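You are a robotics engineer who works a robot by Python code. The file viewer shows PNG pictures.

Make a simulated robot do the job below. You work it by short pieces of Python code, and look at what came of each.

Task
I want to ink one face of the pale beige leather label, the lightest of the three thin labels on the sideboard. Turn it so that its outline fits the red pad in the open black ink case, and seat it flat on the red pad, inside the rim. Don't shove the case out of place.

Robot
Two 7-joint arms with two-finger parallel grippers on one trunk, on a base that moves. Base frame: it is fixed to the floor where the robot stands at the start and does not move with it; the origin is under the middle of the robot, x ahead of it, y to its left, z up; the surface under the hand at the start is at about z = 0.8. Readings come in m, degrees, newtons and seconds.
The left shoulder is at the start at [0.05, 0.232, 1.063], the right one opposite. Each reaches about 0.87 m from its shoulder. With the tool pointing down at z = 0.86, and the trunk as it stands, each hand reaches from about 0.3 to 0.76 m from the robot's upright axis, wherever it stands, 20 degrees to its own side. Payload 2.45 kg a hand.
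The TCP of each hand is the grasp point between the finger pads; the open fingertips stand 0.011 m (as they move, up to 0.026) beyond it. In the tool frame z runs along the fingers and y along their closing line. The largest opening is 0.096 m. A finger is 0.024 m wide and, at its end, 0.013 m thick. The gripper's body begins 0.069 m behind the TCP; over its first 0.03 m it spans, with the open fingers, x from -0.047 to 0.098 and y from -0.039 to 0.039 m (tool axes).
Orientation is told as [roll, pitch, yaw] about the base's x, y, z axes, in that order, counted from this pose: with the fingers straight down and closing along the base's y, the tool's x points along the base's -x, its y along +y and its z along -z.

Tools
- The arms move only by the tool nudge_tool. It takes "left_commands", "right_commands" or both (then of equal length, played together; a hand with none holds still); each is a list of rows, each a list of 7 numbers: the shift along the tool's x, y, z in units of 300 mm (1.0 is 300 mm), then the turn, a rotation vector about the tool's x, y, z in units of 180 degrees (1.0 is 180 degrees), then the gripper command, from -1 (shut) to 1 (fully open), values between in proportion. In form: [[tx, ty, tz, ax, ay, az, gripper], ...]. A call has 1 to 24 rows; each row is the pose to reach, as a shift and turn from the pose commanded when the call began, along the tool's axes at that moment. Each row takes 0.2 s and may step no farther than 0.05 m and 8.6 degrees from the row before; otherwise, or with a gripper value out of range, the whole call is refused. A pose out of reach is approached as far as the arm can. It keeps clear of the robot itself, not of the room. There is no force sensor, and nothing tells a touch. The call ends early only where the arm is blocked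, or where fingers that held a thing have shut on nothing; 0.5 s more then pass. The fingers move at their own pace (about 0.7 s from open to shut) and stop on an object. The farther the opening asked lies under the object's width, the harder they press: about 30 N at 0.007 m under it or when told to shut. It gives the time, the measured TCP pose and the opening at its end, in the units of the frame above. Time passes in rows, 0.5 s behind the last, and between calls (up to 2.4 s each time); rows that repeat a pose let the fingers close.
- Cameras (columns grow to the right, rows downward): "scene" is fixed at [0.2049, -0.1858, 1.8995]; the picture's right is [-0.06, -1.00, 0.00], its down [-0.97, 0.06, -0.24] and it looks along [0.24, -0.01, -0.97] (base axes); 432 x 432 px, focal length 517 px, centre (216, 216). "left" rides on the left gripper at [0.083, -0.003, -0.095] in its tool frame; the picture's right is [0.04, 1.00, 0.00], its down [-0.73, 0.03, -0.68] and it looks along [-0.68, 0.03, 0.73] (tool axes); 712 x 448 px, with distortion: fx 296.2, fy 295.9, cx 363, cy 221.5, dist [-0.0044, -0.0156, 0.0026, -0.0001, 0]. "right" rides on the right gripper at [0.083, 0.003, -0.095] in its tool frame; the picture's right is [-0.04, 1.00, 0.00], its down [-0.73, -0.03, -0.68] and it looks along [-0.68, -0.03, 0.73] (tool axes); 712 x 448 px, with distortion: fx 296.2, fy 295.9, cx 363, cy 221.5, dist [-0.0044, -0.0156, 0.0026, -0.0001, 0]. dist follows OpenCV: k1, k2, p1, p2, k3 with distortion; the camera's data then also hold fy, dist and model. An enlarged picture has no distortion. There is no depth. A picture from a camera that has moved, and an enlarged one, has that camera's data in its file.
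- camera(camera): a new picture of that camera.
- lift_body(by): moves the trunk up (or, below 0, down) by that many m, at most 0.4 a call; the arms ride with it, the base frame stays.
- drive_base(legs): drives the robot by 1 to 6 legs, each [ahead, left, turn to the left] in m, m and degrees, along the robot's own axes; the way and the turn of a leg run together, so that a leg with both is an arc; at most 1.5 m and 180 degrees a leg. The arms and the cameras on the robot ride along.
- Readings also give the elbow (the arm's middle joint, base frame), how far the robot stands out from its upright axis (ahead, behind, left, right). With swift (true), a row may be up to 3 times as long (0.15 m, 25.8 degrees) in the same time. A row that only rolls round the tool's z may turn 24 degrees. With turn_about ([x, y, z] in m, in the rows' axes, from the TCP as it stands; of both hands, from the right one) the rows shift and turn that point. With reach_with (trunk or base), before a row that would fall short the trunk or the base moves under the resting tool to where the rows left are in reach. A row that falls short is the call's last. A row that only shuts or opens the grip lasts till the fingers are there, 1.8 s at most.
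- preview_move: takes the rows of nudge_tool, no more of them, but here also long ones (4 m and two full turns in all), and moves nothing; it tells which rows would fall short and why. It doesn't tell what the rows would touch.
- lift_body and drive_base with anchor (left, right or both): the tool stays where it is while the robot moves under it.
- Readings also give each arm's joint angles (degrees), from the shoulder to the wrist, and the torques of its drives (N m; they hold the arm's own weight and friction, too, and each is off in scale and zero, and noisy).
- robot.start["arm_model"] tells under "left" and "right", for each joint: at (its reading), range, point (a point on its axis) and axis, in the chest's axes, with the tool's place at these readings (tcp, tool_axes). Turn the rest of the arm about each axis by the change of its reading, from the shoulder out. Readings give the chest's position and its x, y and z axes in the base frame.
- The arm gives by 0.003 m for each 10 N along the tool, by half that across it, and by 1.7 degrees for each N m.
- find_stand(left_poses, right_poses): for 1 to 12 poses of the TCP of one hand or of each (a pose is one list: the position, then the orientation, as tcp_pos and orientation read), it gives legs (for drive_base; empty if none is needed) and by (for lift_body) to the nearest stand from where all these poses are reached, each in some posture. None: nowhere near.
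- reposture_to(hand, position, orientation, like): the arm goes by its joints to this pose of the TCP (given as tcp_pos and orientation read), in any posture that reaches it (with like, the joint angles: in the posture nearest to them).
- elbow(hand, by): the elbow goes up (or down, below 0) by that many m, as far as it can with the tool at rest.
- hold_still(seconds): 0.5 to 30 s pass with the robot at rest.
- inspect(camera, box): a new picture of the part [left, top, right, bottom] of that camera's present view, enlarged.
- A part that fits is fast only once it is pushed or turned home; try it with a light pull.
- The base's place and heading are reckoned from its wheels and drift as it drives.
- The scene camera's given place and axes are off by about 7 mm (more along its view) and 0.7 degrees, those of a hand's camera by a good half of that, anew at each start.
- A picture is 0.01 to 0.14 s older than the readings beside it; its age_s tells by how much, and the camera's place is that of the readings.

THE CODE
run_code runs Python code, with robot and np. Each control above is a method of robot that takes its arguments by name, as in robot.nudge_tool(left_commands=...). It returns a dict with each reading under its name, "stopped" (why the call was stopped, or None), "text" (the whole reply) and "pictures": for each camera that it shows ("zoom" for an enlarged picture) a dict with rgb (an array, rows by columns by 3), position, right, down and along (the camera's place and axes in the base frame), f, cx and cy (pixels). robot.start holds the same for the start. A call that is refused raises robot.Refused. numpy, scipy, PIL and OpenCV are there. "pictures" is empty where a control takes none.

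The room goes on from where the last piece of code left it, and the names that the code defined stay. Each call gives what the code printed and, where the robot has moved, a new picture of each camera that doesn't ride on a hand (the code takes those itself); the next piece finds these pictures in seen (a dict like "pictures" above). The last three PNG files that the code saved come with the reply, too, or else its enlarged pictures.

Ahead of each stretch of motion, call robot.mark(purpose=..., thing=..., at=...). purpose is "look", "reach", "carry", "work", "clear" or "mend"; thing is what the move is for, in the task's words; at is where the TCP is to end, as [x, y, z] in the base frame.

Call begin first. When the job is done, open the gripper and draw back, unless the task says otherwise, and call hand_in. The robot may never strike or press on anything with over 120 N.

Request:
begin()

```text
The code runs in /workdir/runs/start0.
time_s: 0.0
left_tcp_pos: [0.3296, 0.3037, 1.0526]
left_orientation: [0.0, 0.1, 0.0]
left_gripper_width: 0.096
left_joint angles: [12.0, 132.3, 16.5, 127.7, -44.9, 78.5, -141.9]
left_joint torques: [6.2, 8.27, 4.84, -4.48, 0.15, 0.09, 0.0]
left_elbow: [0.0626, 0.4782, 1.3043]
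right_tcp_pos: [0.3265, -0.4062, 1.0472]
right_orientation: [0.1, 0.1, 0.0]
right_gripper_width: 0.0958
right_joint angles: [20.6, 106.6, 13.8, 121.4, -61.8, 102.7, -145.2]
right_joint torques: [7.17, 12.47, 7.35, -2.94, -0.02, 0.02, -0.05]
right_elbow: [0.058, -0.5573, 1.1708]
trunk travel left (down, up): [-0.233, 0.334]
robot x, y, heading: [-0.0007, -0.0009, 0.1]
stands out: [0.382, 0.298, 0.561, 0.638]
chest position: [0.0333, -0.0016, 1.0655]
chest axes: [[0.989, 0.0001, -0.1481], [0.0, 1.0, 0.0007], [0.1481, -0.0007, 0.989]]
at 0 s; pictures: scene
```

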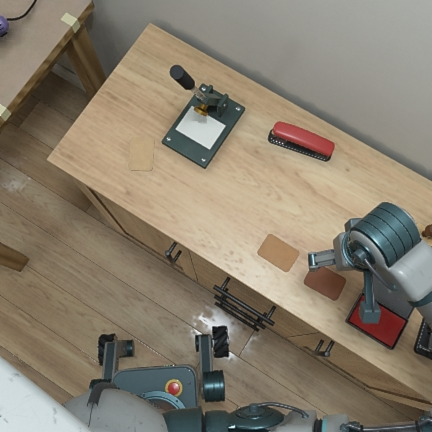

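```python
from PIL import Image
import json
s=robot.start
print({k:v for k,v in s.items() if k not in('pictures','text')})
def save(p,n,sc=1):
    im=Image.fromarray(np.asarray(p['rgb']).astype('uint8'))
    if sc!=1: im=im.resize((int(im.width*sc),int(im.height*sc)),Image.LANCZOS)
    im.save(n)
sc0=s['pictures']['scene']
print({k:v for k,v in sc0.items() if k!='rgb'})
save(sc0,'scene.png',2.5)
L0=robot.camera(camera='left')['pictures']['left'];R0=robot.camera(camera='right')['pictures']['right']
save(L0,'l.png',1.5);save(R0,'r.png',1.5)
print({k:v for k,v in R0.items() if k!='rgb'})
```

```text
{'stopped': None, 'time_s': 0.0, 'left_tcp_pos': [0.3296, 0.3037, 1.0526], 'left_orientation': [0.0, 0.1, 0.0], 'left_gripper_width': 0.096, 'left_joint angles': [12.0, 132.3, 16.5, 127.7, -44.9, 78.5, -141.9], 'left_joint torques': [6.2, 8.27, 4.84, -4.48, 0.15, 0.09, 0.0], 'left_elbow': [0.0626, 0.4782, 1.3043], 'right_tcp_pos': [0.3265, -0.4062, 1.0472], 'right_orientation': [0.1, 0.1, 0.0], 'right_gripper_width': 0.0958, 'right_joint angles': [20.6, 106.6, 13.8, 121.4, -61.8, 102.7, -145.2], 'right_joint torques': [7.17, 12.47, 7.35, -2.94, -0.02, 0.02, -0.05], 'right_elbow': [0.058, -0.5573, 1.1708], 'trunk travel left (down, up)': [-0.233, 0.334], 'robot x, y, heading': [-0.0007, -0.0009, 0.1], 'stands out': [0.382, 0.298, 0.561, 0.638], 'chest position': [0.0333, -0.0016, 1.0655], 'chest axes': [[0.989, 0.0001, -0.1481], [0.0, 1.0, 0.0007], [0.1481, -0.0007, 0.989]], 'arm_model': {'left': {'at': [12.0, 132.28, 16.47, 127.73, -44.85, 78.49, -141.9], 'range': [[-66.0, 170.0], [-23.0, 147.0], [-147.0, 147.0], [2.0, 144.0], [-164.0, 164.0], [-115.0, 115.0], [-172.0, 172.0]], 'point': [[0.017, 0.1622, 0.0008], [0.017, 0.2332, 0.0007], [0.0024, 0.3094, 0.0684], [-0.0044, 0.4814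, 0.2387], [0.0892, 0.4345, 0.2539], [0.2601, 0.3045, 0.2367], [0.2684, 0.3044, 0.1823]], 'axis': [[-0.0001, -1.0, 0.0007], [0.9776, 0.0, 0.2106], [0.1416, -0.7403, -0.6572], [0.4266, 0.6447, -0.6344], [-0.7932, 0.6037, 0.0802], [0.609, 0.7878, 0.0925], [-0.1511, 0.0007, 0.9885]], 'slides': [False, False, False, False, False, False, False], 'tcp': [0.2913, 0.3043, 0.0324], 'tool_axes': [[-0.9885, -0.0013, -0.1511], [-0.0012, 1.0, -0.0009], [0.1511, -0.0007, -0.9885]]}, 'right': {'at': [20.62, 106.61, 13.77, 121.38, -61.76, 102.68, -145.21], 'range': [[-66.0, 170.0], [-23.0, 147.0], [-147.0, 147.0], [2.0, 144.0], [-164.0, 164.0], [-115.0, 115.0], [-172.0, 172.0]], 'point': [[0.017, -0.1606, 0.001], [0.017, -0.2316, 0.0011], [0.0065, -0.3303, 0.0287], [0.0073, -0.5584, 0.11], [0.0947, -0.5257, 0.1599], [0.2582, -0.4056, 0.2325], [0.2665, -0.4057, 0.1781]], 'axis': [[-0.0001, -1.0, 0.0007], [-0.935, -0.0002, -0.3547], [-0.1015, -0.9581, 0.2679], [-0.5527, 0.2782, 0.7856], [0.759, 0.5572, 0.3367], [-0.5646, 0.8209, -0.0857], [0.1496, -0.0003, -0.9887]], 'slides': [False, False, False, False, False, False, False], 'tcp': [0.2892, -0.4057, 0.0282], 'tool_axes': [[-0.9887, -0.0006, -0.1496], [-0.0006, 1.0, -0.0004], [0.1496, -0.0003, -0.9887]]}}}
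{'position': array([ 0.2049, -0.1858,  1.8995]), 'right': array([-0.0578, -0.9983,  0.    ]), 'down': array([-0.9683,  0.0561, -0.2435]), 'along': array([ 0.2431, -0.0141, -0.9699]), 'f': 517.0, 'cx': 216.0, 'cy': 216.0, 'age_s': 0.104}
{'position': array([ 0.2436, -0.4036,  1.1432]), 'right': array([0.0371, 0.9993, 0.0012]), 'down': array([ 0.7347, -0.0281,  0.6779]), 'along': array([ 0.6774, -0.0242, -0.7352]), 'f': 296.2, 'cx': 363.0, 'cy': 221.5, 'fy': 295.9, 'dist': array([-0.0044, -0.0156,  0.0026, -0.0001,  0.    ]), 'model': 'radial', 'age_s': 0.108}
at 0 s; pictures: scene.png, l.png, r.png
```

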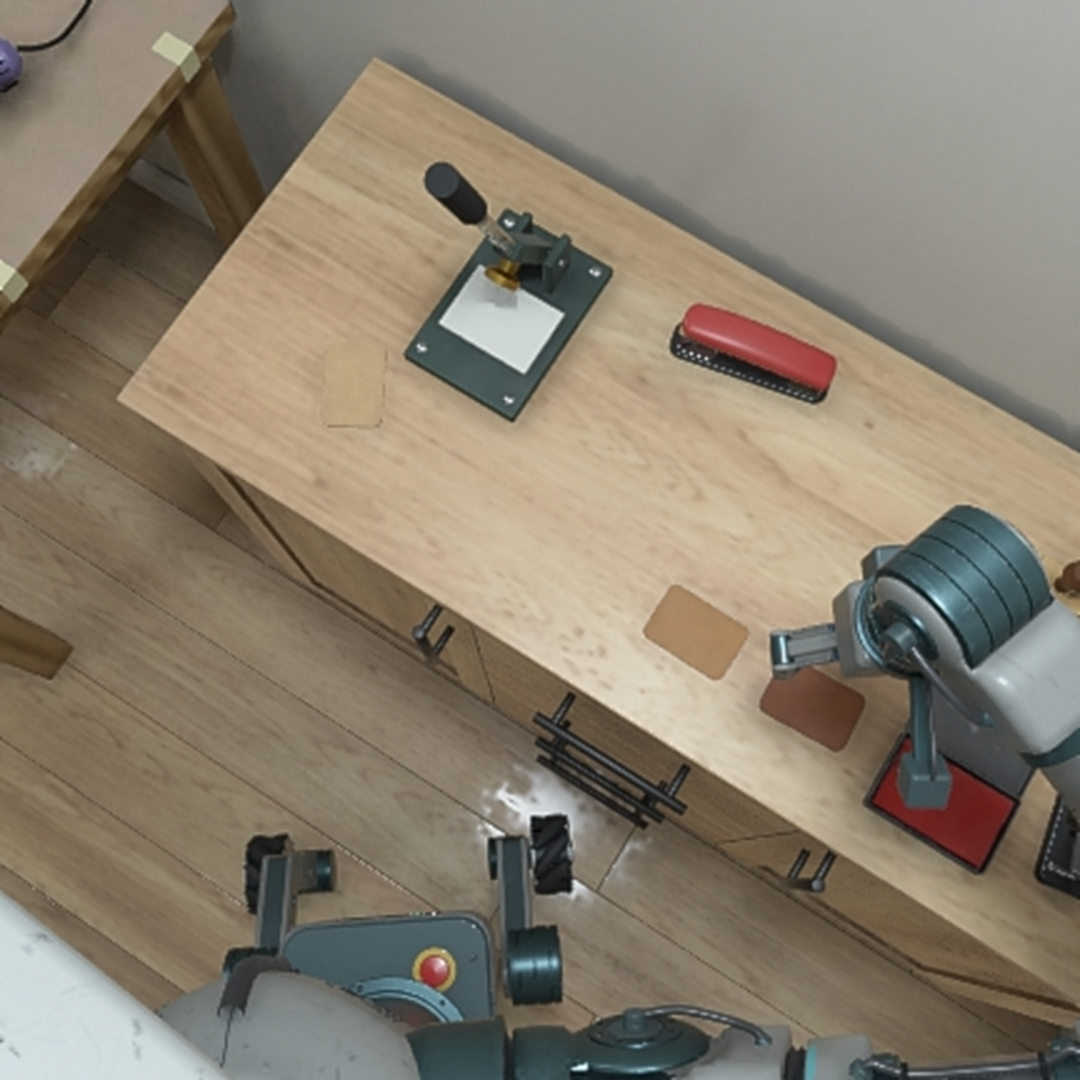

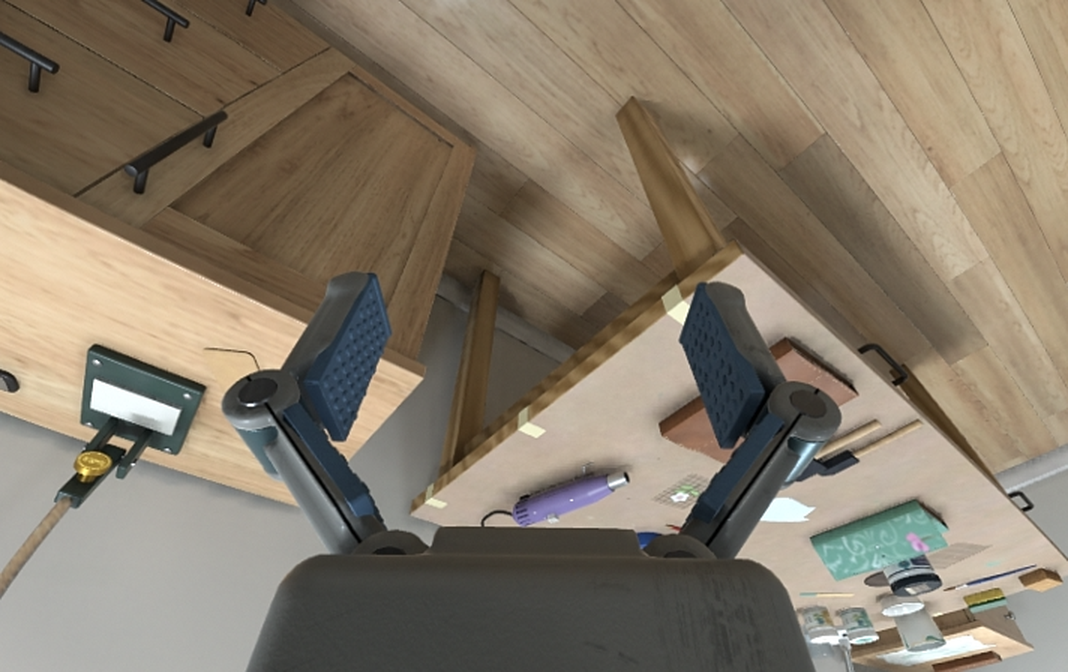

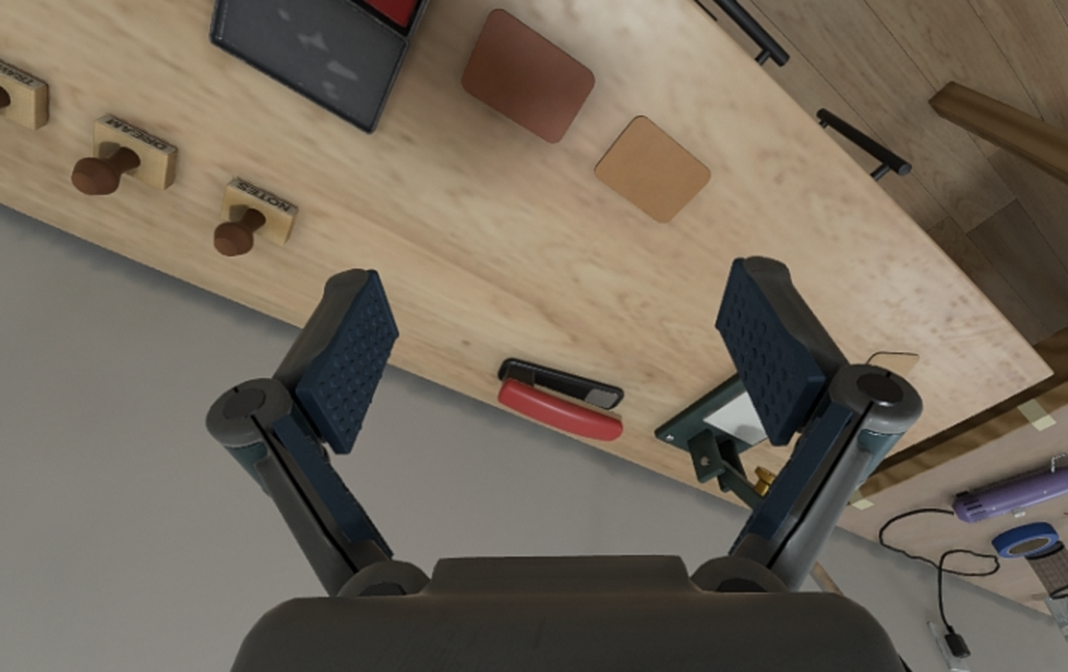

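```python
Z1=robot.inspect(camera='scene',box=[105,118,177,190])['pictures']['zoom']
Z2=robot.inspect(camera='scene',box=[336,266,432,362])['pictures']['zoom']
Z3=robot.inspect(camera='left',box=[110,205,200,275])['pictures']['zoom']
for z in (Z1,Z2,Z3): print(z['rgb'].shape,{k:v for k,v in z.items() if k!='rgb'})
save(Z1,'z1.png',2);save(Z2,'z2.png',2);save(Z3,'z3.png',1.5)
```

```text
(432, 432, 3) {'position': array([ 0.2049, -0.1858,  1.8995]), 'right': array([-0.0578, -0.9983,  0.    ]), 'down': array([-0.9683,  0.0561, -0.2435]), 'along': array([ 0.2431, -0.0141, -0.9699]), 'f': 3102.1, 'cx': 666.0, 'cy': 588.0, 'age_s': 0.104}
(432, 432, 3) {'position': array([ 0.2049, -0.1858,  1.8995]), 'right': array([-0.0578, -0.9983,  0.    ]), 'down': array([-0.9683,  0.0561, -0.2435]), 'along': array([ 0.2431, -0.0141, -0.9699]), 'f': 2326.6, 'cx': -540.0, 'cy': -225.0, 'age_s': 0.104}
(449, 712, 3) {'position': array([0.2485, 0.2996, 1.1462]), 'right': array([-0.0426,  0.999 ,  0.0011]), 'down': array([0.7334, 0.0305, 0.6792]), 'along': array([ 0.6785,  0.0298, -0.734 ]), 'f': 1875.2, 'cx': 1683.4, 'cy': 109.4, 'age_s': 0.099}
at 0 s; pictures: z1.png, z2.png, z3.png
```

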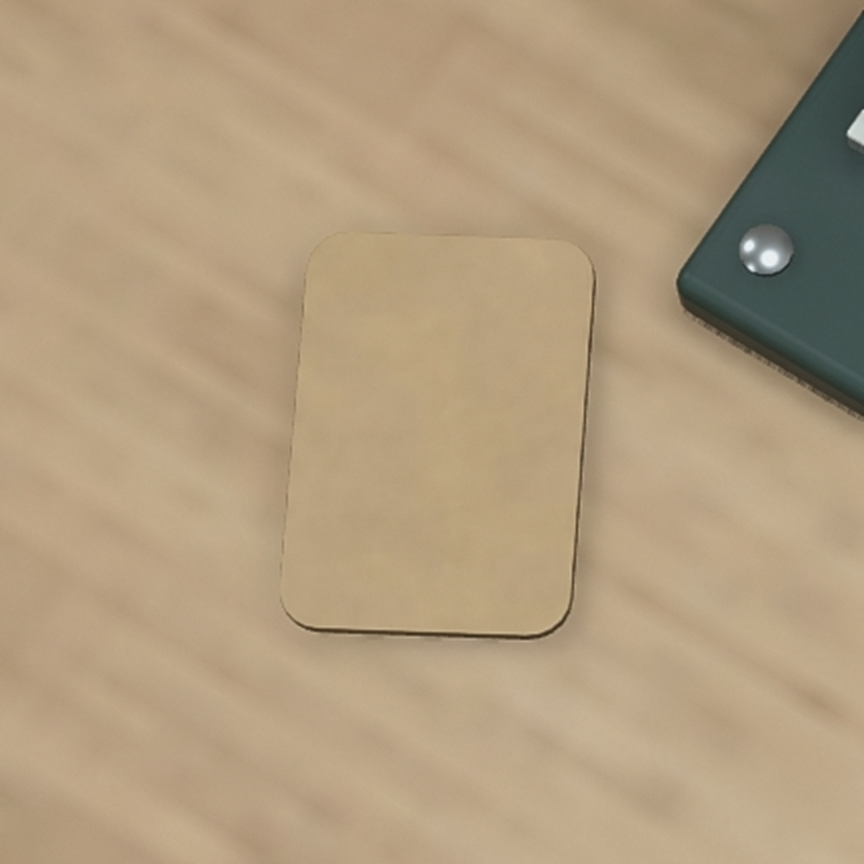

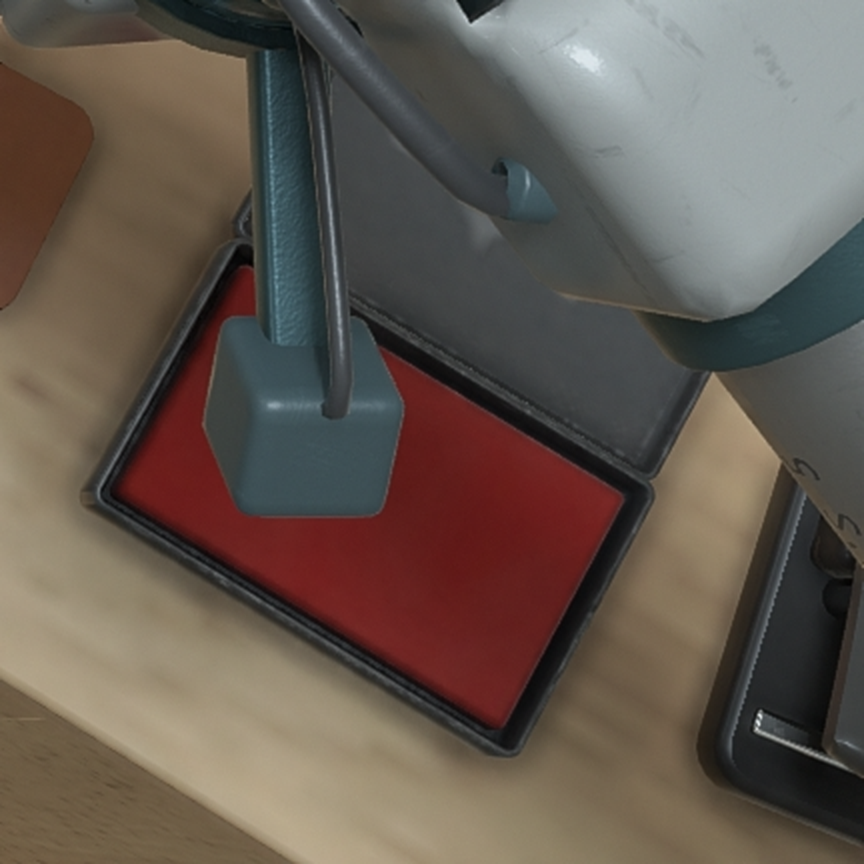

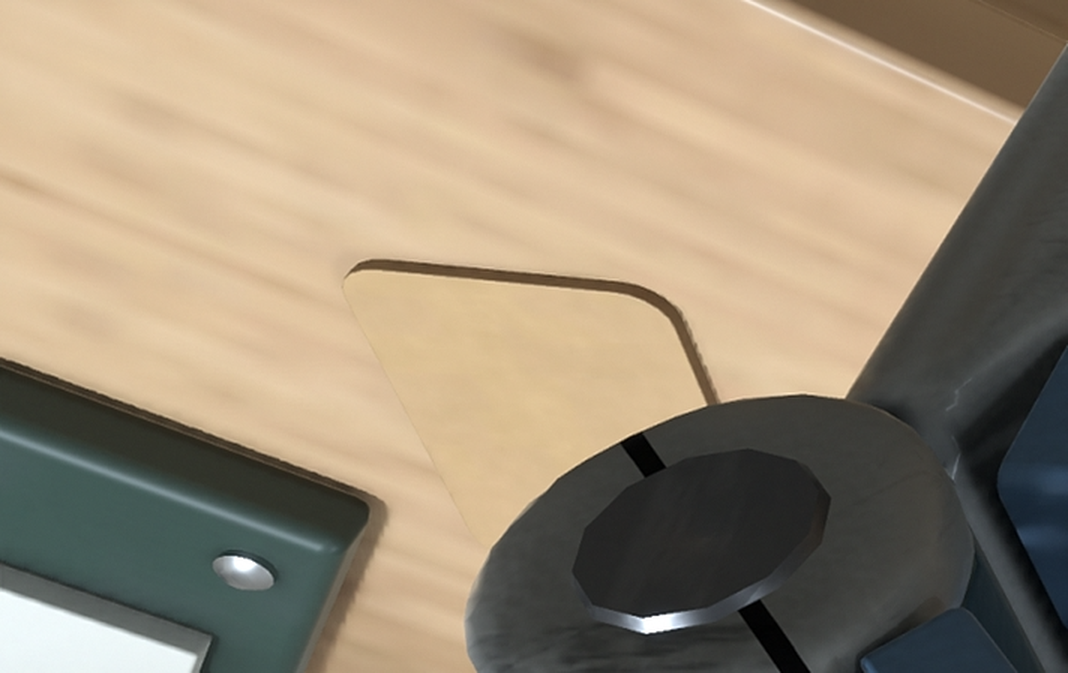

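```python
import cv2
def ray(p,u,v):
    if 'dist' in p and p['dist'] is not None:
        K=np.array([[p['f'],0,p['cx']],[0,p.get('fy',p['f']),p['cy']],[0,0,1]])
        x,y=cv2.undistortPoints(np.array([[[u,v]]],float),K,np.array(p['dist'],float))[0,0]
    else:
        x=(u-p['cx'])/p['f'];y=(v-p['cy'])/p['f']
    d=np.array(p['along'])+x*np.array(p['right'])+y*np.array(p['down'])
    return np.array(p['position']),d/np.linalg.norm(d)
def onz(p,u,v,z):
    o,d=ray(p,u,v);return o+d*(z-o[2])/d[2]
def tri(*obs):
    A=np.zeros((3,3));b=np.zeros(3);rs=[]
    for p,u,v in obs:
        o,d=ray(p,u,v);M=np.eye(3)-np.outer(d,d);A+=M;b+=M@o;rs.append((o,M))
    X=np.linalg.solve(A,b)
    return X.round(4),[round(float(np.linalg.norm(M@(X-o))),4) for o,M in rs]
def proj(p,X):
    X=np.atleast_2d(X)-np.array(p['position'])
    c=np.stack([X@np.array(p['right']),X@np.array(p['down']),X@np.array(p['along'])],1)
    K=np.array([[p['f'],0,p['cx']],[0,p.get('fy',p['f']),p['cy']],[0,0,1]])
    d=np.array(p['dist'],float) if 'dist' in p else np.zeros(5)
    return cv2.projectPoints(c,np.zeros(3),np.zeros(3),K,d)[0][:,0]
np.set_printoptions(precision=4,suppress=True)
print('screw',tri((Z1,383,125),(Z3,244/1.5,570/1.5)))
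print('tan label',tri((sc0,696/2.5,632/2.5),(R0,653/1.5,169/1.5)))
print('table corner',tri((sc0,118/2.5,400/2.5),(R0,1053/1.5,374/1.5),(L0,424/1.5,376/1.5)))
for z in (0.8,):
  print('label')
  for uv in [(308,230),(598,241),(568,636),(278,627)]: print(onz(Z1,uv[0]/2,uv[1]/2,z+.003))
  print('pad')
  for uv in [(240,262),(625,492),(500,730),(113,492)]: print(onz(Z2,uv[0]/2,uv[1]/2,z+.012))
  print('case')
  for uv in [(232,236),(657,482),(514,758),(80,497)]: print(onz(Z2,uv[0]/2,uv[1]/2,z+.014))
  print('table')
  for uv in [(118,400),(375,58),(1080,1012),(1080,452)]: print(onz(sc0,uv[0]/2.5,uv[1]/2.5,z))
Z4=robot.inspect(camera='right',box=[130,0,310,110])['pictures']['zoom']
save(Z4,'z4.png',1.5)
Z5=robot.inspect(camera='scene',box=[372,312,412,352])['pictures']['zoom']
save(Z5,'z5.png',2)
Z6=robot.inspect(camera='right',box=[225,0,305,50])['pictures']['zoom']
save(Z6,'z6.png',1.5)
```

```text
screw (array([ 0.6661, -0.1031,  0.816 ]), [0.0056, 0.0056])
tan label (array([ 0.3862, -0.3277,  0.8119]), [0.0035, 0.0035])
table corner (array([0.6345, 0.174 , 0.8069]), [0.0067, 0.0037, 0.0048])
label
[ 0.6754 -0.0187  0.803 ]
[ 0.67   -0.0735  0.803 ]
[ 0.5915 -0.0657  0.803 ]
[ 0.5964 -0.0118  0.803 ]
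pad
[ 0.2897 -0.4975  0.812 ]
[ 0.2325 -0.579   0.812 ]
[ 0.1816 -0.543   0.812 ]
[ 0.2393 -0.4618  0.812 ]
case
[ 0.2956 -0.4959  0.814 ]
[ 0.2343 -0.586   0.814 ]
[ 0.1754 -0.5446  0.814 ]
[ 0.2386 -0.4536  0.814 ]
table
[0.6324 0.1705 0.8   ]
[ 0.9698 -0.0702  0.8   ]
[ 0.0651 -0.6123  0.8   ]
[ 0.5335 -0.6875  0.8   ]
at 0 s; pictures: z4.png, z5.png, z6.png
```

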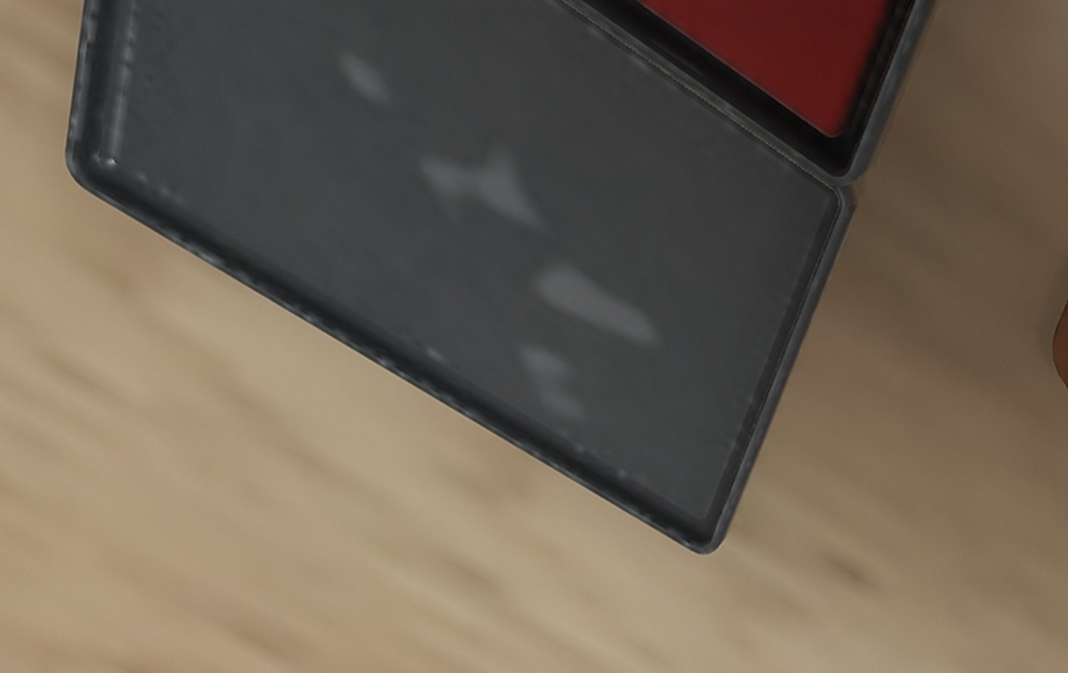

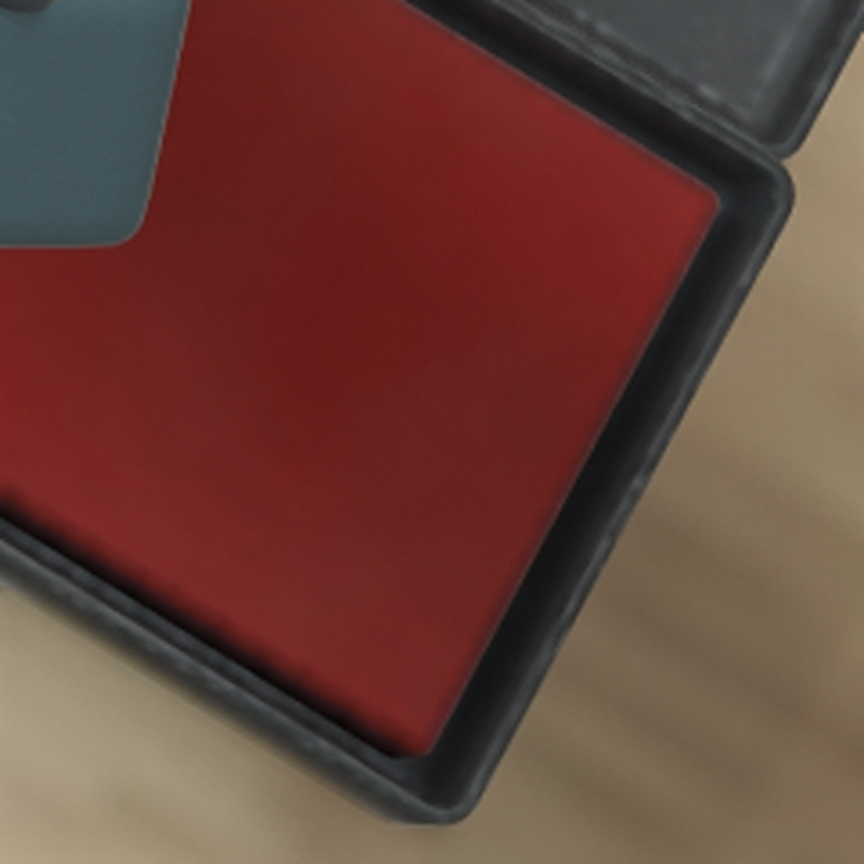

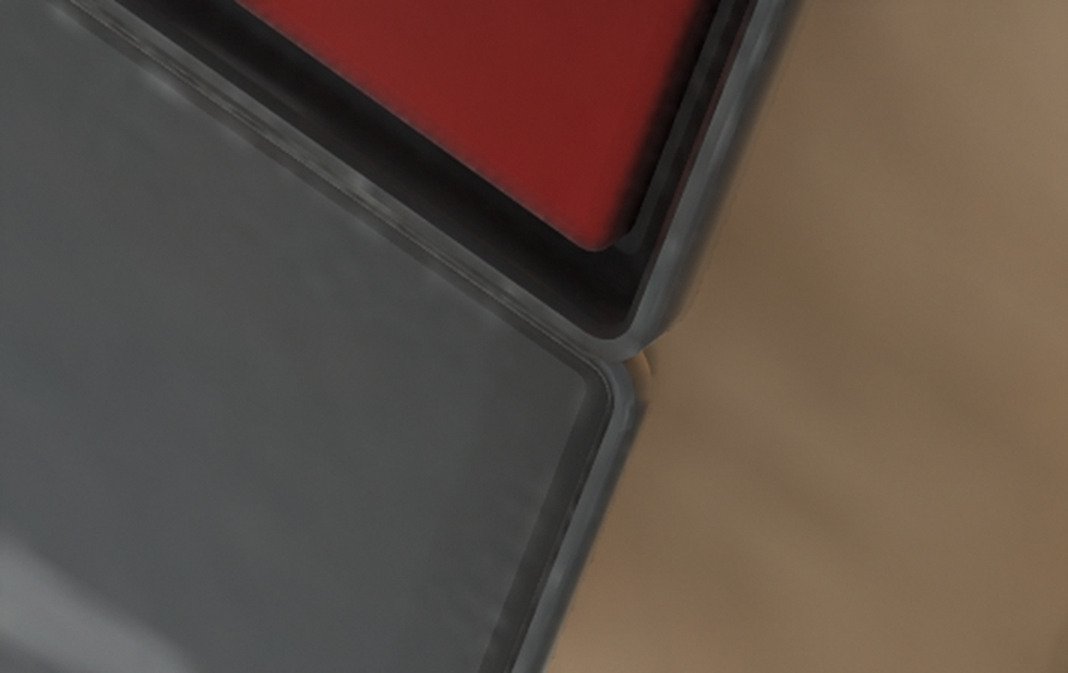

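```python
Z7=robot.inspect(camera='scene',box=[150,55,260,175])['pictures']['zoom']
save(Z7,'z7.png',2)
Z8=robot.inspect(camera='left',box=[0,220,200,448])['pictures']['zoom']
save(Z8,'z8.png',1.5)
Z9=robot.inspect(camera='right',box=[420,230,660,448])['pictures']['zoom']
save(Z9,'z9.png',1.5)
print(Z7['rgb'].shape,Z8['rgb'].shape,Z9['rgb'].shape)
for z in (0.805,0.815,0.83,0.85):
    print(z,onz(Z4,712/1.5,556/1.5,z),onz(Z4,65/1.5,178/1.5,z),onz(Z4,850/1.5,190/1.5,z))
```

```text
(432, 432, 3) (449, 712, 3) (449, 712, 3)
0.805 [ 0.3522 -0.5345  0.805 ] [ 0.2874 -0.625   0.805 ] [ 0.294  -0.4931  0.805 ]
0.815 [ 0.349  -0.5307  0.815 ] [ 0.2861 -0.6185  0.815 ] [ 0.2925 -0.4905  0.815 ]
0.83 [ 0.3442 -0.5249  0.83  ] [ 0.2841 -0.6087  0.83  ] [ 0.2903 -0.4865  0.83  ]
0.85 [ 0.3377 -0.5171  0.85  ] [ 0.2815 -0.5956  0.85  ] [ 0.2873 -0.4812  0.85  ]
at 0 s; pictures: z7.png, z8.png, z9.png
```

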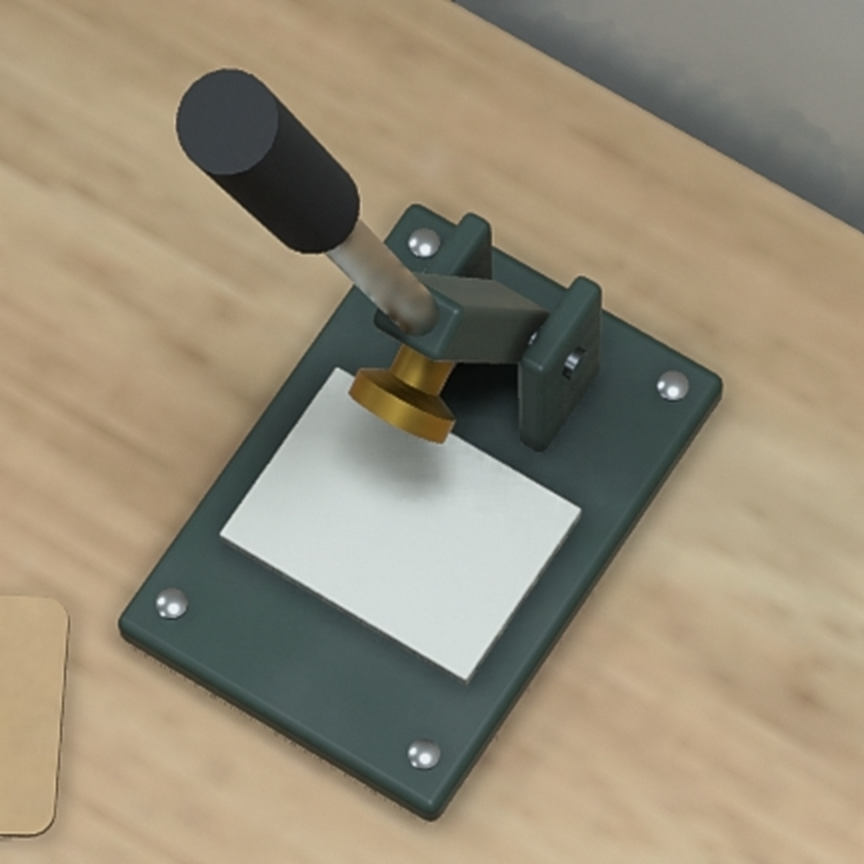

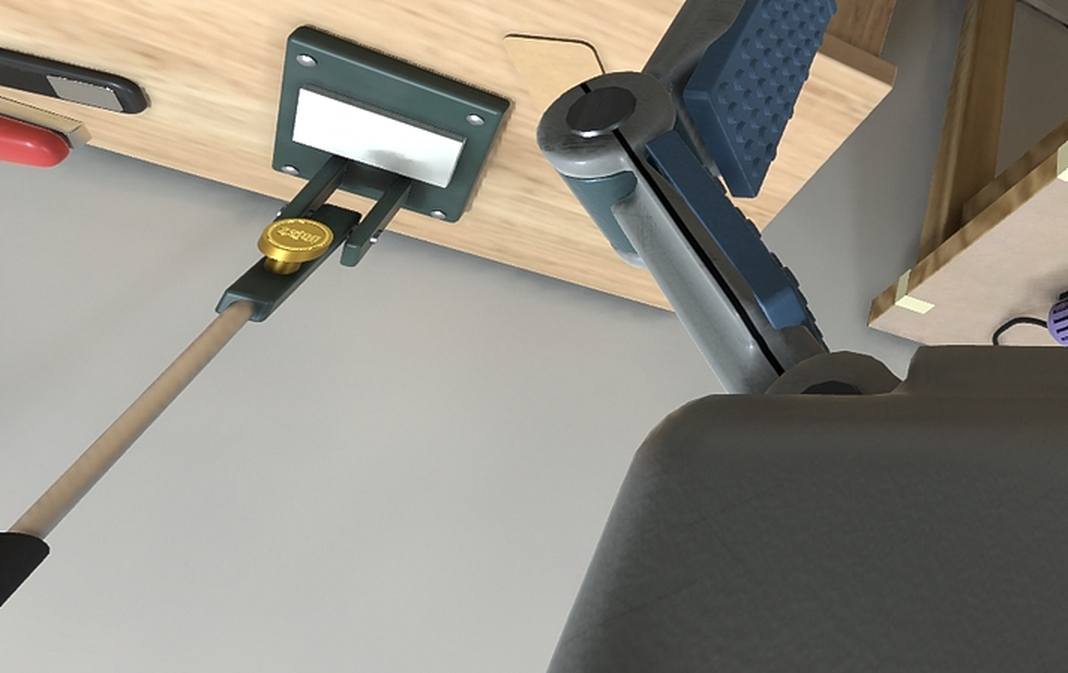

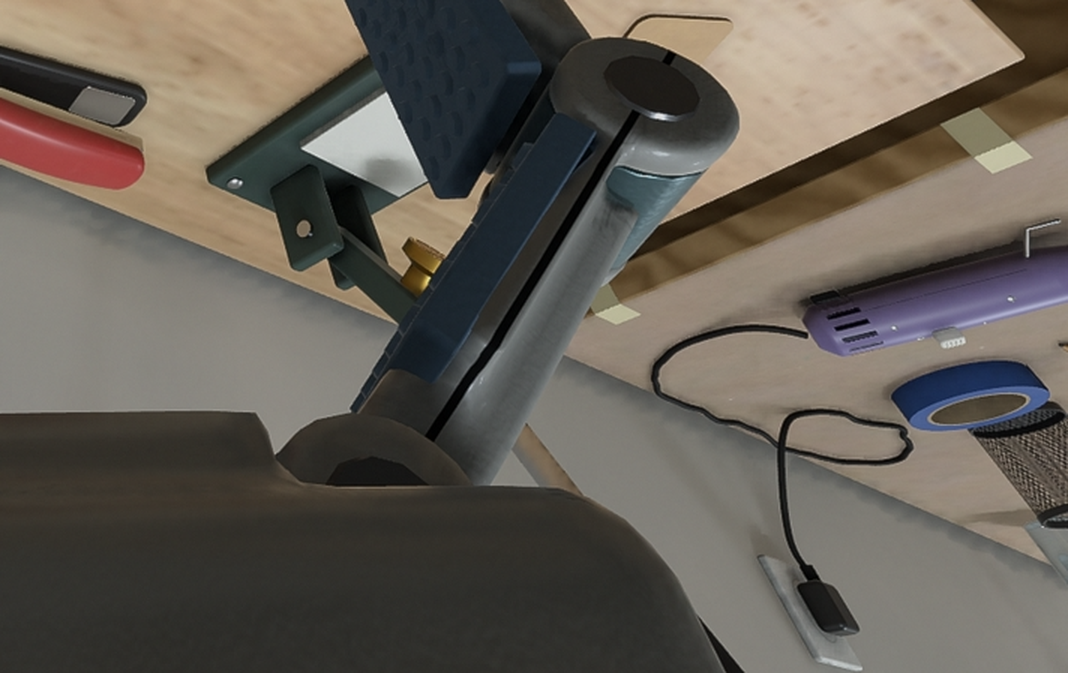

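```python
a=tri((Z7,415/2,312/2),(Z8,243/1.5,308/1.5));print('rod base',a)
b=tri((Z7,312/2,205/2),(Z8,24/1.5,540/1.5));print('grip base',b)
print('pivot R',tri((Z7,576/2,363/2),(Z9,304/1.5,229/1.5)))
d=b[0]-a[0];d/=np.linalg.norm(d);print(d)
for l in (0.06,0.08,0.09,0.1,0.11,0.12): print(l,b[0]+d*l,proj(Z7,b[0]+d*l)*2-proj(Z7,b[0])*2+[312,205])
for n,(u,v),(u2,v2) in [('s1',(171,603),(475,119)),('s2',(424,754),(306,60)),('s3',(672,385),(290,170)),('s4',(424,242),(438,214))]:
    print(n,tri((Z7,u/2,v/2),(Z8,u2/1.5,v2/1.5)))
print('s3 L/R',tri((Z9,235/1.5,183/1.5),(Z8,290/1.5,170/1.5)))
print('corner L/R',tri((Z9,1025/1.5,58/1.5),(Z8,894/1.5,88/1.5)))
print('white far right L/R',tri((Z9,301/1.5,149/1.5),(Z8,292/1.5,143/1.5)), tri((Z9,301/1.5,149/1.5),(Z7,581/2,510/2)))
print('white far left L/R',tri((Z9,399/1.5,196/1.5),(Z8,446/1.5,187/1.5)))
```

```text
rod base (array([ 0.701 , -0.1846,  0.9319]), [0.0044, 0.0044])
grip base (array([ 0.6696, -0.1603,  1.0532]), [0.0038, 0.0038])
pivot R (array([ 0.7108, -0.2346,  0.8656]), [0.0003, 0.0003])
[-0.246   0.1904  0.9504]
0.06 [ 0.6548 -0.1489  1.1102] [[252.9892 144.1565]]
0.08 [ 0.6499 -0.1451  1.1292] [[231.5067 122.0069]]
0.09 [ 0.6475 -0.1432  1.1387] [[220.3901 110.545 ]]
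0.1 [ 0.645  -0.1413  1.1482] [[209.0114  98.8129]]
0.11 [ 0.6425 -0.1394  1.1577] [[197.3612  86.8009]]
0.12 [ 0.6401 -0.1375  1.1672] [[185.4297  74.4989]]
s1 (array([ 0.6661, -0.1031,  0.8161]), [0.0054, 0.0054])
s2 (array([ 0.6128, -0.1796,  0.8149]), [0.0059, 0.0059])
s3 (array([ 0.7309, -0.2647,  0.8158]), [0.0051, 0.0051])
s4 (array([ 0.7842, -0.1886,  0.8166]), [0.0047, 0.0047])
s3 L/R (array([ 0.7342, -0.2616,  0.8175]), [0.0005, 0.0005])
corner L/R (array([0.6393, 0.1789, 0.8077]), [0.0, 0.0])
white far right L/R (array([ 0.6923, -0.2286,  0.8231]), [0.0015, 0.0015]) (array([ 0.6775, -0.2345,  0.8321]), [0.0004, 0.0004])
white far left L/R (array([ 0.744 , -0.1545,  0.8229]), [0.0001, 0.0001])
at 0 s; pictures: none, as the robot has not moved
```

```python
from scipy.spatial.transform import Rotation as Rot, Slerp
RD=np.diag([-1.,1,-1])
def Rof(o): return Rot.from_euler('xyz',o,degrees=True).as_matrix()@RD
def row(p0,R0_,p,R,g):
    t=R0_.T@(np.array(p)-np.array(p0))/0.3
    a=Rot.from_matrix(R0_.T@R).as_rotvec()/np.pi
    return [*map(float,t),*map(float,a),float(g)]
def gw(w): return 2*w/0.096-1
st=s
p0=np.array(s['right_tcp_pos']);Rs=Rof(s['right_orientation'])
for yaw in (55,-125):
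    rows=[row(p0,Rs,[0.5,-0.05,0.98],Rof([0,0,-5]),0.5),row(p0,Rs,[0.634,-0.037,0.9],Rof([0,0,-5]),0.5),row(p0,Rs,[0.634,-0.037,0.83],Rof([0,0,-5]),0.5),
      row(p0,Rs,[0.5,-0.07,0.9],Rof([0,0,-5]),0.5),row(p0,Rs,[0.236,-0.52,0.9],Rof([0,0,yaw]),0.5),row(p0,Rs,[0.236,-0.52,0.84],Rof([0,0,yaw]),0.5)]
    r=robot.preview_move(right_commands=rows);print(yaw,r['text'])
r=robot.preview_move(right_commands=rows[:3]);print(r)
print(robot.find_stand(left_poses=[[0.634,-0.037,0.83,0,0,-5],[0.236,-0.52,0.84,0,0,-125]])['text'])
Z10=robot.inspect(camera='scene',box=[372,300,432,370])['pictures']['zoom']
save(Z10,'z10.png',2)
Z11=robot.inspect(camera='right',box=[130,160,290,320])['pictures']['zoom']
save(Z11,'z11.png',1.5)
Z12=robot.inspect(camera='scene',box=[296,190,432,326])['pictures']['zoom']
save(Z12,'z12.png',2)
```

```text
55 right hand would fall short: row 1, 2, 3, 4, 5, 6 (row 1: joint 1, 2 at its end (1 is at the shoulder); short by 0.065 m and 1.0 degrees; another posture of the arm reaches the last pose; with reach_with the robot looks for a place from which the rows are in reach)
-125 right hand would fall short: row 1, 2, 3, 4, 5 (row 1: joint 1, 2 at its end (1 is at the shoulder); short by 0.065 m and 1.0 degrees; another posture of the arm reaches the last pose; with reach_with the robot looks for a place from which the rows are in reach)
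{'stopped': None, 'text': 'right hand would fall short: row 1, 2, 3 (row 1: joint 1, 2 at its end (1 is at the shoulder); short by 0.065 m and 1.0 degrees; another posture of the arm reaches the last pose; with reach_with the robot looks for a place from which the rows are in reach)', 'right hand would fall short': 'row 1, 2, 3 (row 1: joint 1, 2 at its end (1 is at the shoulder); short by 0.065 m and 1.0 degrees; another posture of the arm reaches the last pose; with reach_with the robot looks for a place from which the rows are in reach)', 'pictures': {}}
legs: [[0.0, -0.15, 0.0], [0.0, 0.0, -30.0]]
by: -0.1
at 0 s; pictures: scene, z10.png, z11.png, z12.png
```

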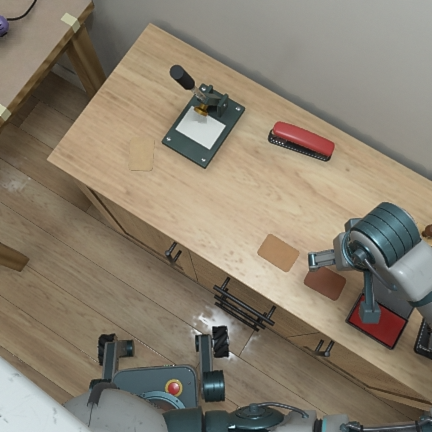

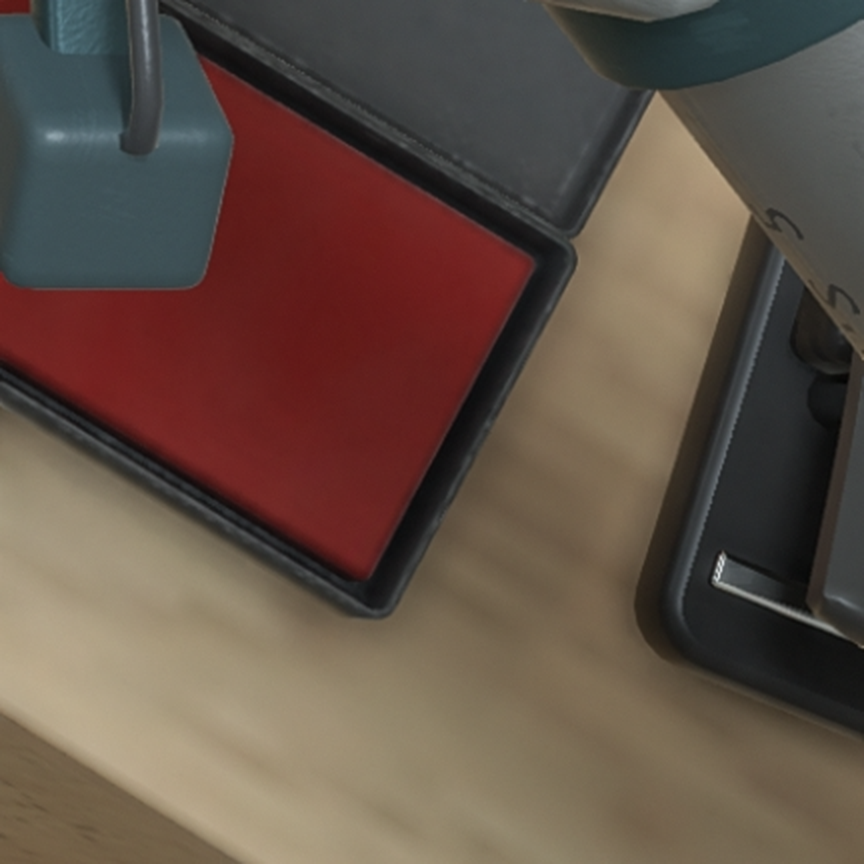

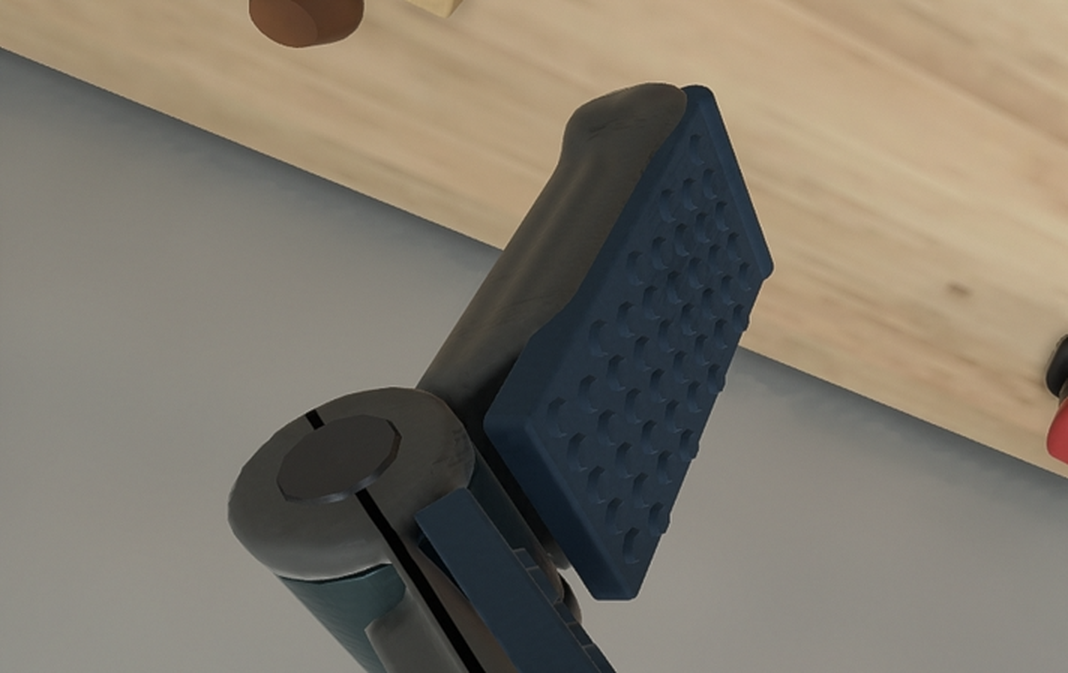

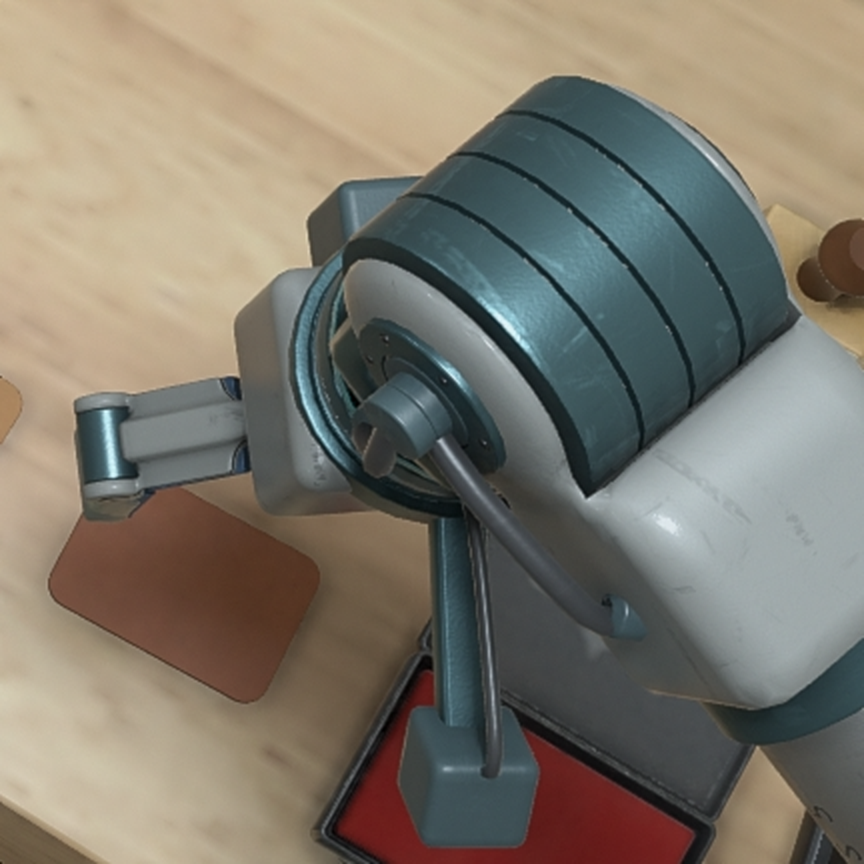

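```python
from scipy.optimize import least_squares
AM=s['arm_model']
def fk(hand,q,st_=None):
    st_=st_ or st
    m=AM[hand];T=np.eye(4);pts=[]
    for i in range(7):
        p=np.array(m['point'][i]);a=np.array(m['axis'][i]);a/=np.linalg.norm(a)
        pts.append(T[:3,:3]@p+T[:3,3])
        R=Rot.from_rotvec(a*np.radians(q[i]-m['at'][i])).as_matrix()
        J=np.eye(4);J[:3,:3]=R;J[:3,3]=p-R@p;T=T@J
    tcp=T[:3,:3]@np.array(m['tcp'])+T[:3,3];R=T[:3,:3]@np.array(m['tool_axes']).T
    C=np.array(st_['chest axes']).T;c=np.array(st_['chest position'])
    return C@tcp+c,C@R,np.array(pts)@C.T+c
print(fk('right',s['right_joint angles']))
def ik(hand,p,R,q0,w=1e-4,elz=None):
    rg=np.array(AM[hand]['range'])
    def f(q):
        t,Rr,pts=fk(hand,q)
        e=[*(t-p)*10,*Rot.from_matrix(R.T@Rr).as_rotvec()*3,*(w*(q-q0))]
        if elz is not None:e.append((pts[3][2]-elz)*1)
        return e
    r=least_squares(f,np.clip(q0,rg[:,0]+1,rg[:,1]-1),bounds=(rg[:,0],rg[:,1]))
    t,Rr,pts=fk(hand,r.x)
    return r.x,np.linalg.norm(t-p),pts
lev=np.array([a_ for a_ in np.linspace([0.701,-0.1846,0.932],[0.649,-0.144,1.131],20)])
def levclear(pts,t):
    seg=np.vstack([np.linspace(pts[3],pts[5],30),np.linspace(pts[5],t,20)])
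    return np.linalg.norm(seg[:,None]-lev[None],axis=2).min()
rng=np.random.default_rng(0)
for name,p,yaw in [('pick',[0.634,-0.037,0.83],-5),('pick',[0.634,-0.037,0.83],175),('place',[0.236,-0.52,0.845],55),('place',[0.236,-0.52,0.845],-125)]:
    print(name,yaw)
    for elz in (1.0,1.08,1.16):
        seen_=[]
        for k in range(10):
            rg=np.array(AM['right']['range']);q0=rng.uniform(rg[:,0],rg[:,1])
            q,e,pts=ik('right',np.array(p),Rof([0,0,yaw]),q0,1e-6,elz)
            if e<0.002 and abs(pts[3][2]-elz)<0.01 and not any(np.abs(q-x).max()<8 for x in seen_):
                seen_.append(q);print('  ',q.round(0),pts[3].round(3),round(levclear(pts,np.array(p)),3))
```

```text
(array([ 0.3235, -0.4073,  1.0502]), array([[-1.    , -0.0008,  0.0017],
       [-0.0007,  1.    , -0.0004],
       [-0.0017, -0.0004, -1.    ]]), array([[ 0.0503, -0.1622,  1.0639],
       [ 0.0503, -0.2332,  1.0639],
       [ 0.044 , -0.3319,  1.0927],
       [ 0.0569, -0.5601,  1.1728],
       [ 0.1507, -0.5274,  1.2092],
       [ 0.3231, -0.4072,  1.2569],
       [ 0.3232, -0.4073,  1.2019]]))
pick -5
   [ 86.   5. -68.  54.  67. -99.  49.] [ 0.389 -0.237  1.   ] 0.119
   [  86.    5.  -68.   54. -113.   99. -131.] [ 0.389 -0.237  1.   ] 0.119
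   [ 102.    6. -105.   54.  102.  -81.   51.] [ 0.394 -0.242  1.08 ] 0.113
   [ 102.    6. -105.   54.  -78.   81. -129.] [ 0.394 -0.242  1.08 ] 0.114
pick 175
   [  86.    5.  -68.   54. -113.   99.   49.] [ 0.389 -0.237  1.   ] 0.119
   [ 102.    6. -105.   54.  -78.   81.   51.] [ 0.394 -0.242  1.08 ] 0.114
   [ 102.    6. -105.   54.  102.  -81. -129.] [ 0.394 -0.242  1.08 ] 0.113
   [ 118.   -5. -147.   54.  147.  -63. -142.] [ 0.379 -0.185  1.156] 0.118
   [ 118.   -5. -147.   54.  -33.   63.   38.] [ 0.379 -0.185  1.156] 0.118
place 55
   [ 87.  -3.  85. 129.  96. 100.   0.] [ 0.389 -0.246  1.   ] 0.298
   [ 122.  119. -106.  129.  -96.  100.  135.] [-0.077 -0.547  1.   ] 0.562
   [ -58.   61.   74.  129.   84. -100.  -45.] [-0.077 -0.547  1.   ] 0.562
   [-58.  61.  73. 129. -96. 100. 135.] [-0.077 -0.547  1.   ] 0.562
   [101.  -3.  94. 129.  90.  85.  -0.] [ 0.394 -0.245  1.08 ] 0.279
   [ 92. 117. -88. 129.  90. -85. -44.] [-0.079 -0.552  1.08 ] 0.562
   [ 92. 117. -88. 129. -90.  85. 136.] [-0.079 -0.552  1.08 ] 0.562
   [116.  -1. 103. 129.  84.  69.   0.] [ 0.38  -0.258  1.16 ] 0.293
   [ 62. 120. -70. 129. -84.  69. 135.] [-0.062 -0.544  1.16 ] 0.562
place -125
   [ 122.  119. -106.  129.  -96.  100.  -45.] [-0.077 -0.547  1.   ] 0.562
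   [  87.   -3.   85.  129.  -84. -100.    0.] [ 0.389 -0.245  1.   ] 0.298
   [101.  -3.  94. 129. -90. -85.  -0.] [ 0.394 -0.245  1.08 ] 0.279
   [ 92. 117. -88. 129.  90. -85. 136.] [-0.079 -0.552  1.08 ] 0.562
   [ 62. 120. -70. 129. -84.  69. -45.] [-0.062 -0.544  1.16 ] 0.562
   [116.  -1. 103. 129. -96. -69.   0.] [ 0.38  -0.258  1.16 ] 0.293
   [ 62. 120. -70. 129.  96. -69. 135.] [-0.062 -0.544  1.16 ] 0.562
at 0 s; pictures: none, as the robot has not moved
```

```python
qs=np.array(s['right_joint angles'])
for tgt,elz in [([0.55,-0.035,0.94],1.1),([0.55,-0.035,0.94],1.15),([0.5,-0.06,0.95],1.13)]:
    q,e,pts=ik('right',np.array(tgt),Rof([0,0,-5]),np.array([100,20,-95,75,-78,90,-135.]),1e-6,elz)
    print(tgt,q.round(0),e)
    for u in np.linspace(0,1,9):
        t,R,pts=fk('right',qs+(q-qs)*u);print('   ',t.round(3),R[:,2].round(2),round(levclear(pts,t),3))
for path in [[[0.40,-0.36,0.93],[0.48,-0.2,0.92],[0.55,-0.04,0.92],[0.634,-0.037,0.87],[0.634,-0.037,0.83]],
             [[0.45,-0.36,0.98],[0.5,-0.2,0.94],[0.55,-0.04,0.92],[0.634,-0.037,0.87],[0.634,-0.037,0.83]],
             [[0.47,-0.38,0.94],[0.5,-0.2,0.92],[0.55,-0.04,0.92],[0.634,-0.037,0.87],[0.634,-0.037,0.83]],
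             [[0.55,-0.04,0.92],[0.634,-0.037,0.87],[0.634,-0.037,0.83]]]:
    print(robot.preview_move(right_commands=[row(p0,Rs,p,Rof([0,0,-5]),0.5) for p in path])['text'])
```

```text
[0.55, -0.035, 0.94] [ 104.   17.  -84.   80.  -86.   98. -111.] 6.714398143515238e-11
    [ 0.323 -0.407  1.05 ] [ 0. -0. -1.] 0.419
    [ 0.348 -0.421  1.016] [ 0.03  0.2  -0.98] 0.416
    [ 0.383 -0.409  0.977] [ 0.03  0.36 -0.93] 0.384
    [ 0.425 -0.37   0.945] [-0.    0.47 -0.88] 0.33
    [ 0.466 -0.309  0.925] [-0.07  0.51 -0.86] 0.264
    [ 0.501 -0.234  0.917] [-0.13  0.48 -0.87] 0.2
    [ 0.524 -0.157  0.919] [-0.16  0.38 -0.91] 0.13
    [ 0.538 -0.088  0.927] [-0.12  0.21 -0.97] 0.087
    [ 0.55  -0.035  0.94 ] [ 0.  0. -1.] 0.142
[0.55, -0.035, 0.94] [ 114.   17.  -99.   80.  -74.   88. -113.] 5.382895889566046e-11
    [ 0.323 -0.407  1.05 ] [ 0. -0. -1.] 0.419
    [ 0.348 -0.415  1.014] [ 0.03  0.23 -0.97] 0.412
    [ 0.385 -0.395  0.976] [ 0.02  0.41 -0.91] 0.374
    [ 0.427 -0.347  0.947] [-0.02  0.53 -0.85] 0.315
    [ 0.467 -0.277  0.931] [-0.1   0.58 -0.81] 0.249
    [ 0.497 -0.199  0.925] [-0.17  0.54 -0.83] 0.186
    [ 0.515 -0.125  0.926] [-0.2   0.42 -0.89] 0.117
    [ 0.53  -0.068  0.929] [-0.14  0.23 -0.96] 0.094
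    [ 0.55  -0.035  0.94 ] [ 0.  0. -1.] 0.143
[0.5, -0.06, 0.95] [ 110.   25.  -90.   95.  -79.   94. -104.] 1.0489822424987529e-10
    [ 0.323 -0.407  1.05 ] [ 0. -0. -1.] 0.419
    [ 0.341 -0.414  1.016] [ 0.03  0.19 -0.98] 0.416
    [ 0.37  -0.395  0.983] [ 0.02  0.34 -0.94] 0.386
    [ 0.405 -0.354  0.957] [-0.01  0.45 -0.9 ] 0.336
    [ 0.438 -0.294  0.943] [-0.06  0.49 -0.87] 0.279
    [ 0.464 -0.225  0.939] [-0.12  0.46 -0.88] 0.224
    [ 0.48  -0.156  0.941] [-0.14  0.36 -0.92] 0.164
    [ 0.49  -0.099  0.945] [-0.11  0.2  -0.97] 0.138
    [ 0.5  -0.06  0.95] [ 0.  0. -1.] 0.171
right hand would fall short: row 3, 4, 5 (row 3: joint 1, 2 at its end (1 is at the shoulder); short by 0.091 m and 0.0 degrees; another posture of the arm reaches the last pose; with reach_with the robot looks for a place from which the rows are in reach)
right hand would fall short: row 3, 4, 5 (row 3: joint 1, 2 at its end (1 is at the shoulder); short by 0.094 m and 0.0 degrees; another posture of the arm reaches the last pose; with reach_with the robot looks for a place from which the rows are in reach)
right hand would fall short: row 3, 4, 5 (row 3: joint 1, 2 at its end (1 is at the shoulder); short by 0.094 m and 0.0 degrees; another posture of the arm reaches the last pose; with reach_with the robot looks for a place from which the rows are in reach)
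right hand would fall short: row 1, 2, 3 (row 1: joint 1, 2 at its end (1 is at the shoulder); short by 0.095 m and 2.0 degrees; another posture of the arm reaches the last pose; with reach_with the robot looks for a place from which the rows are in reach)
at 0 s; pictures: scene
```

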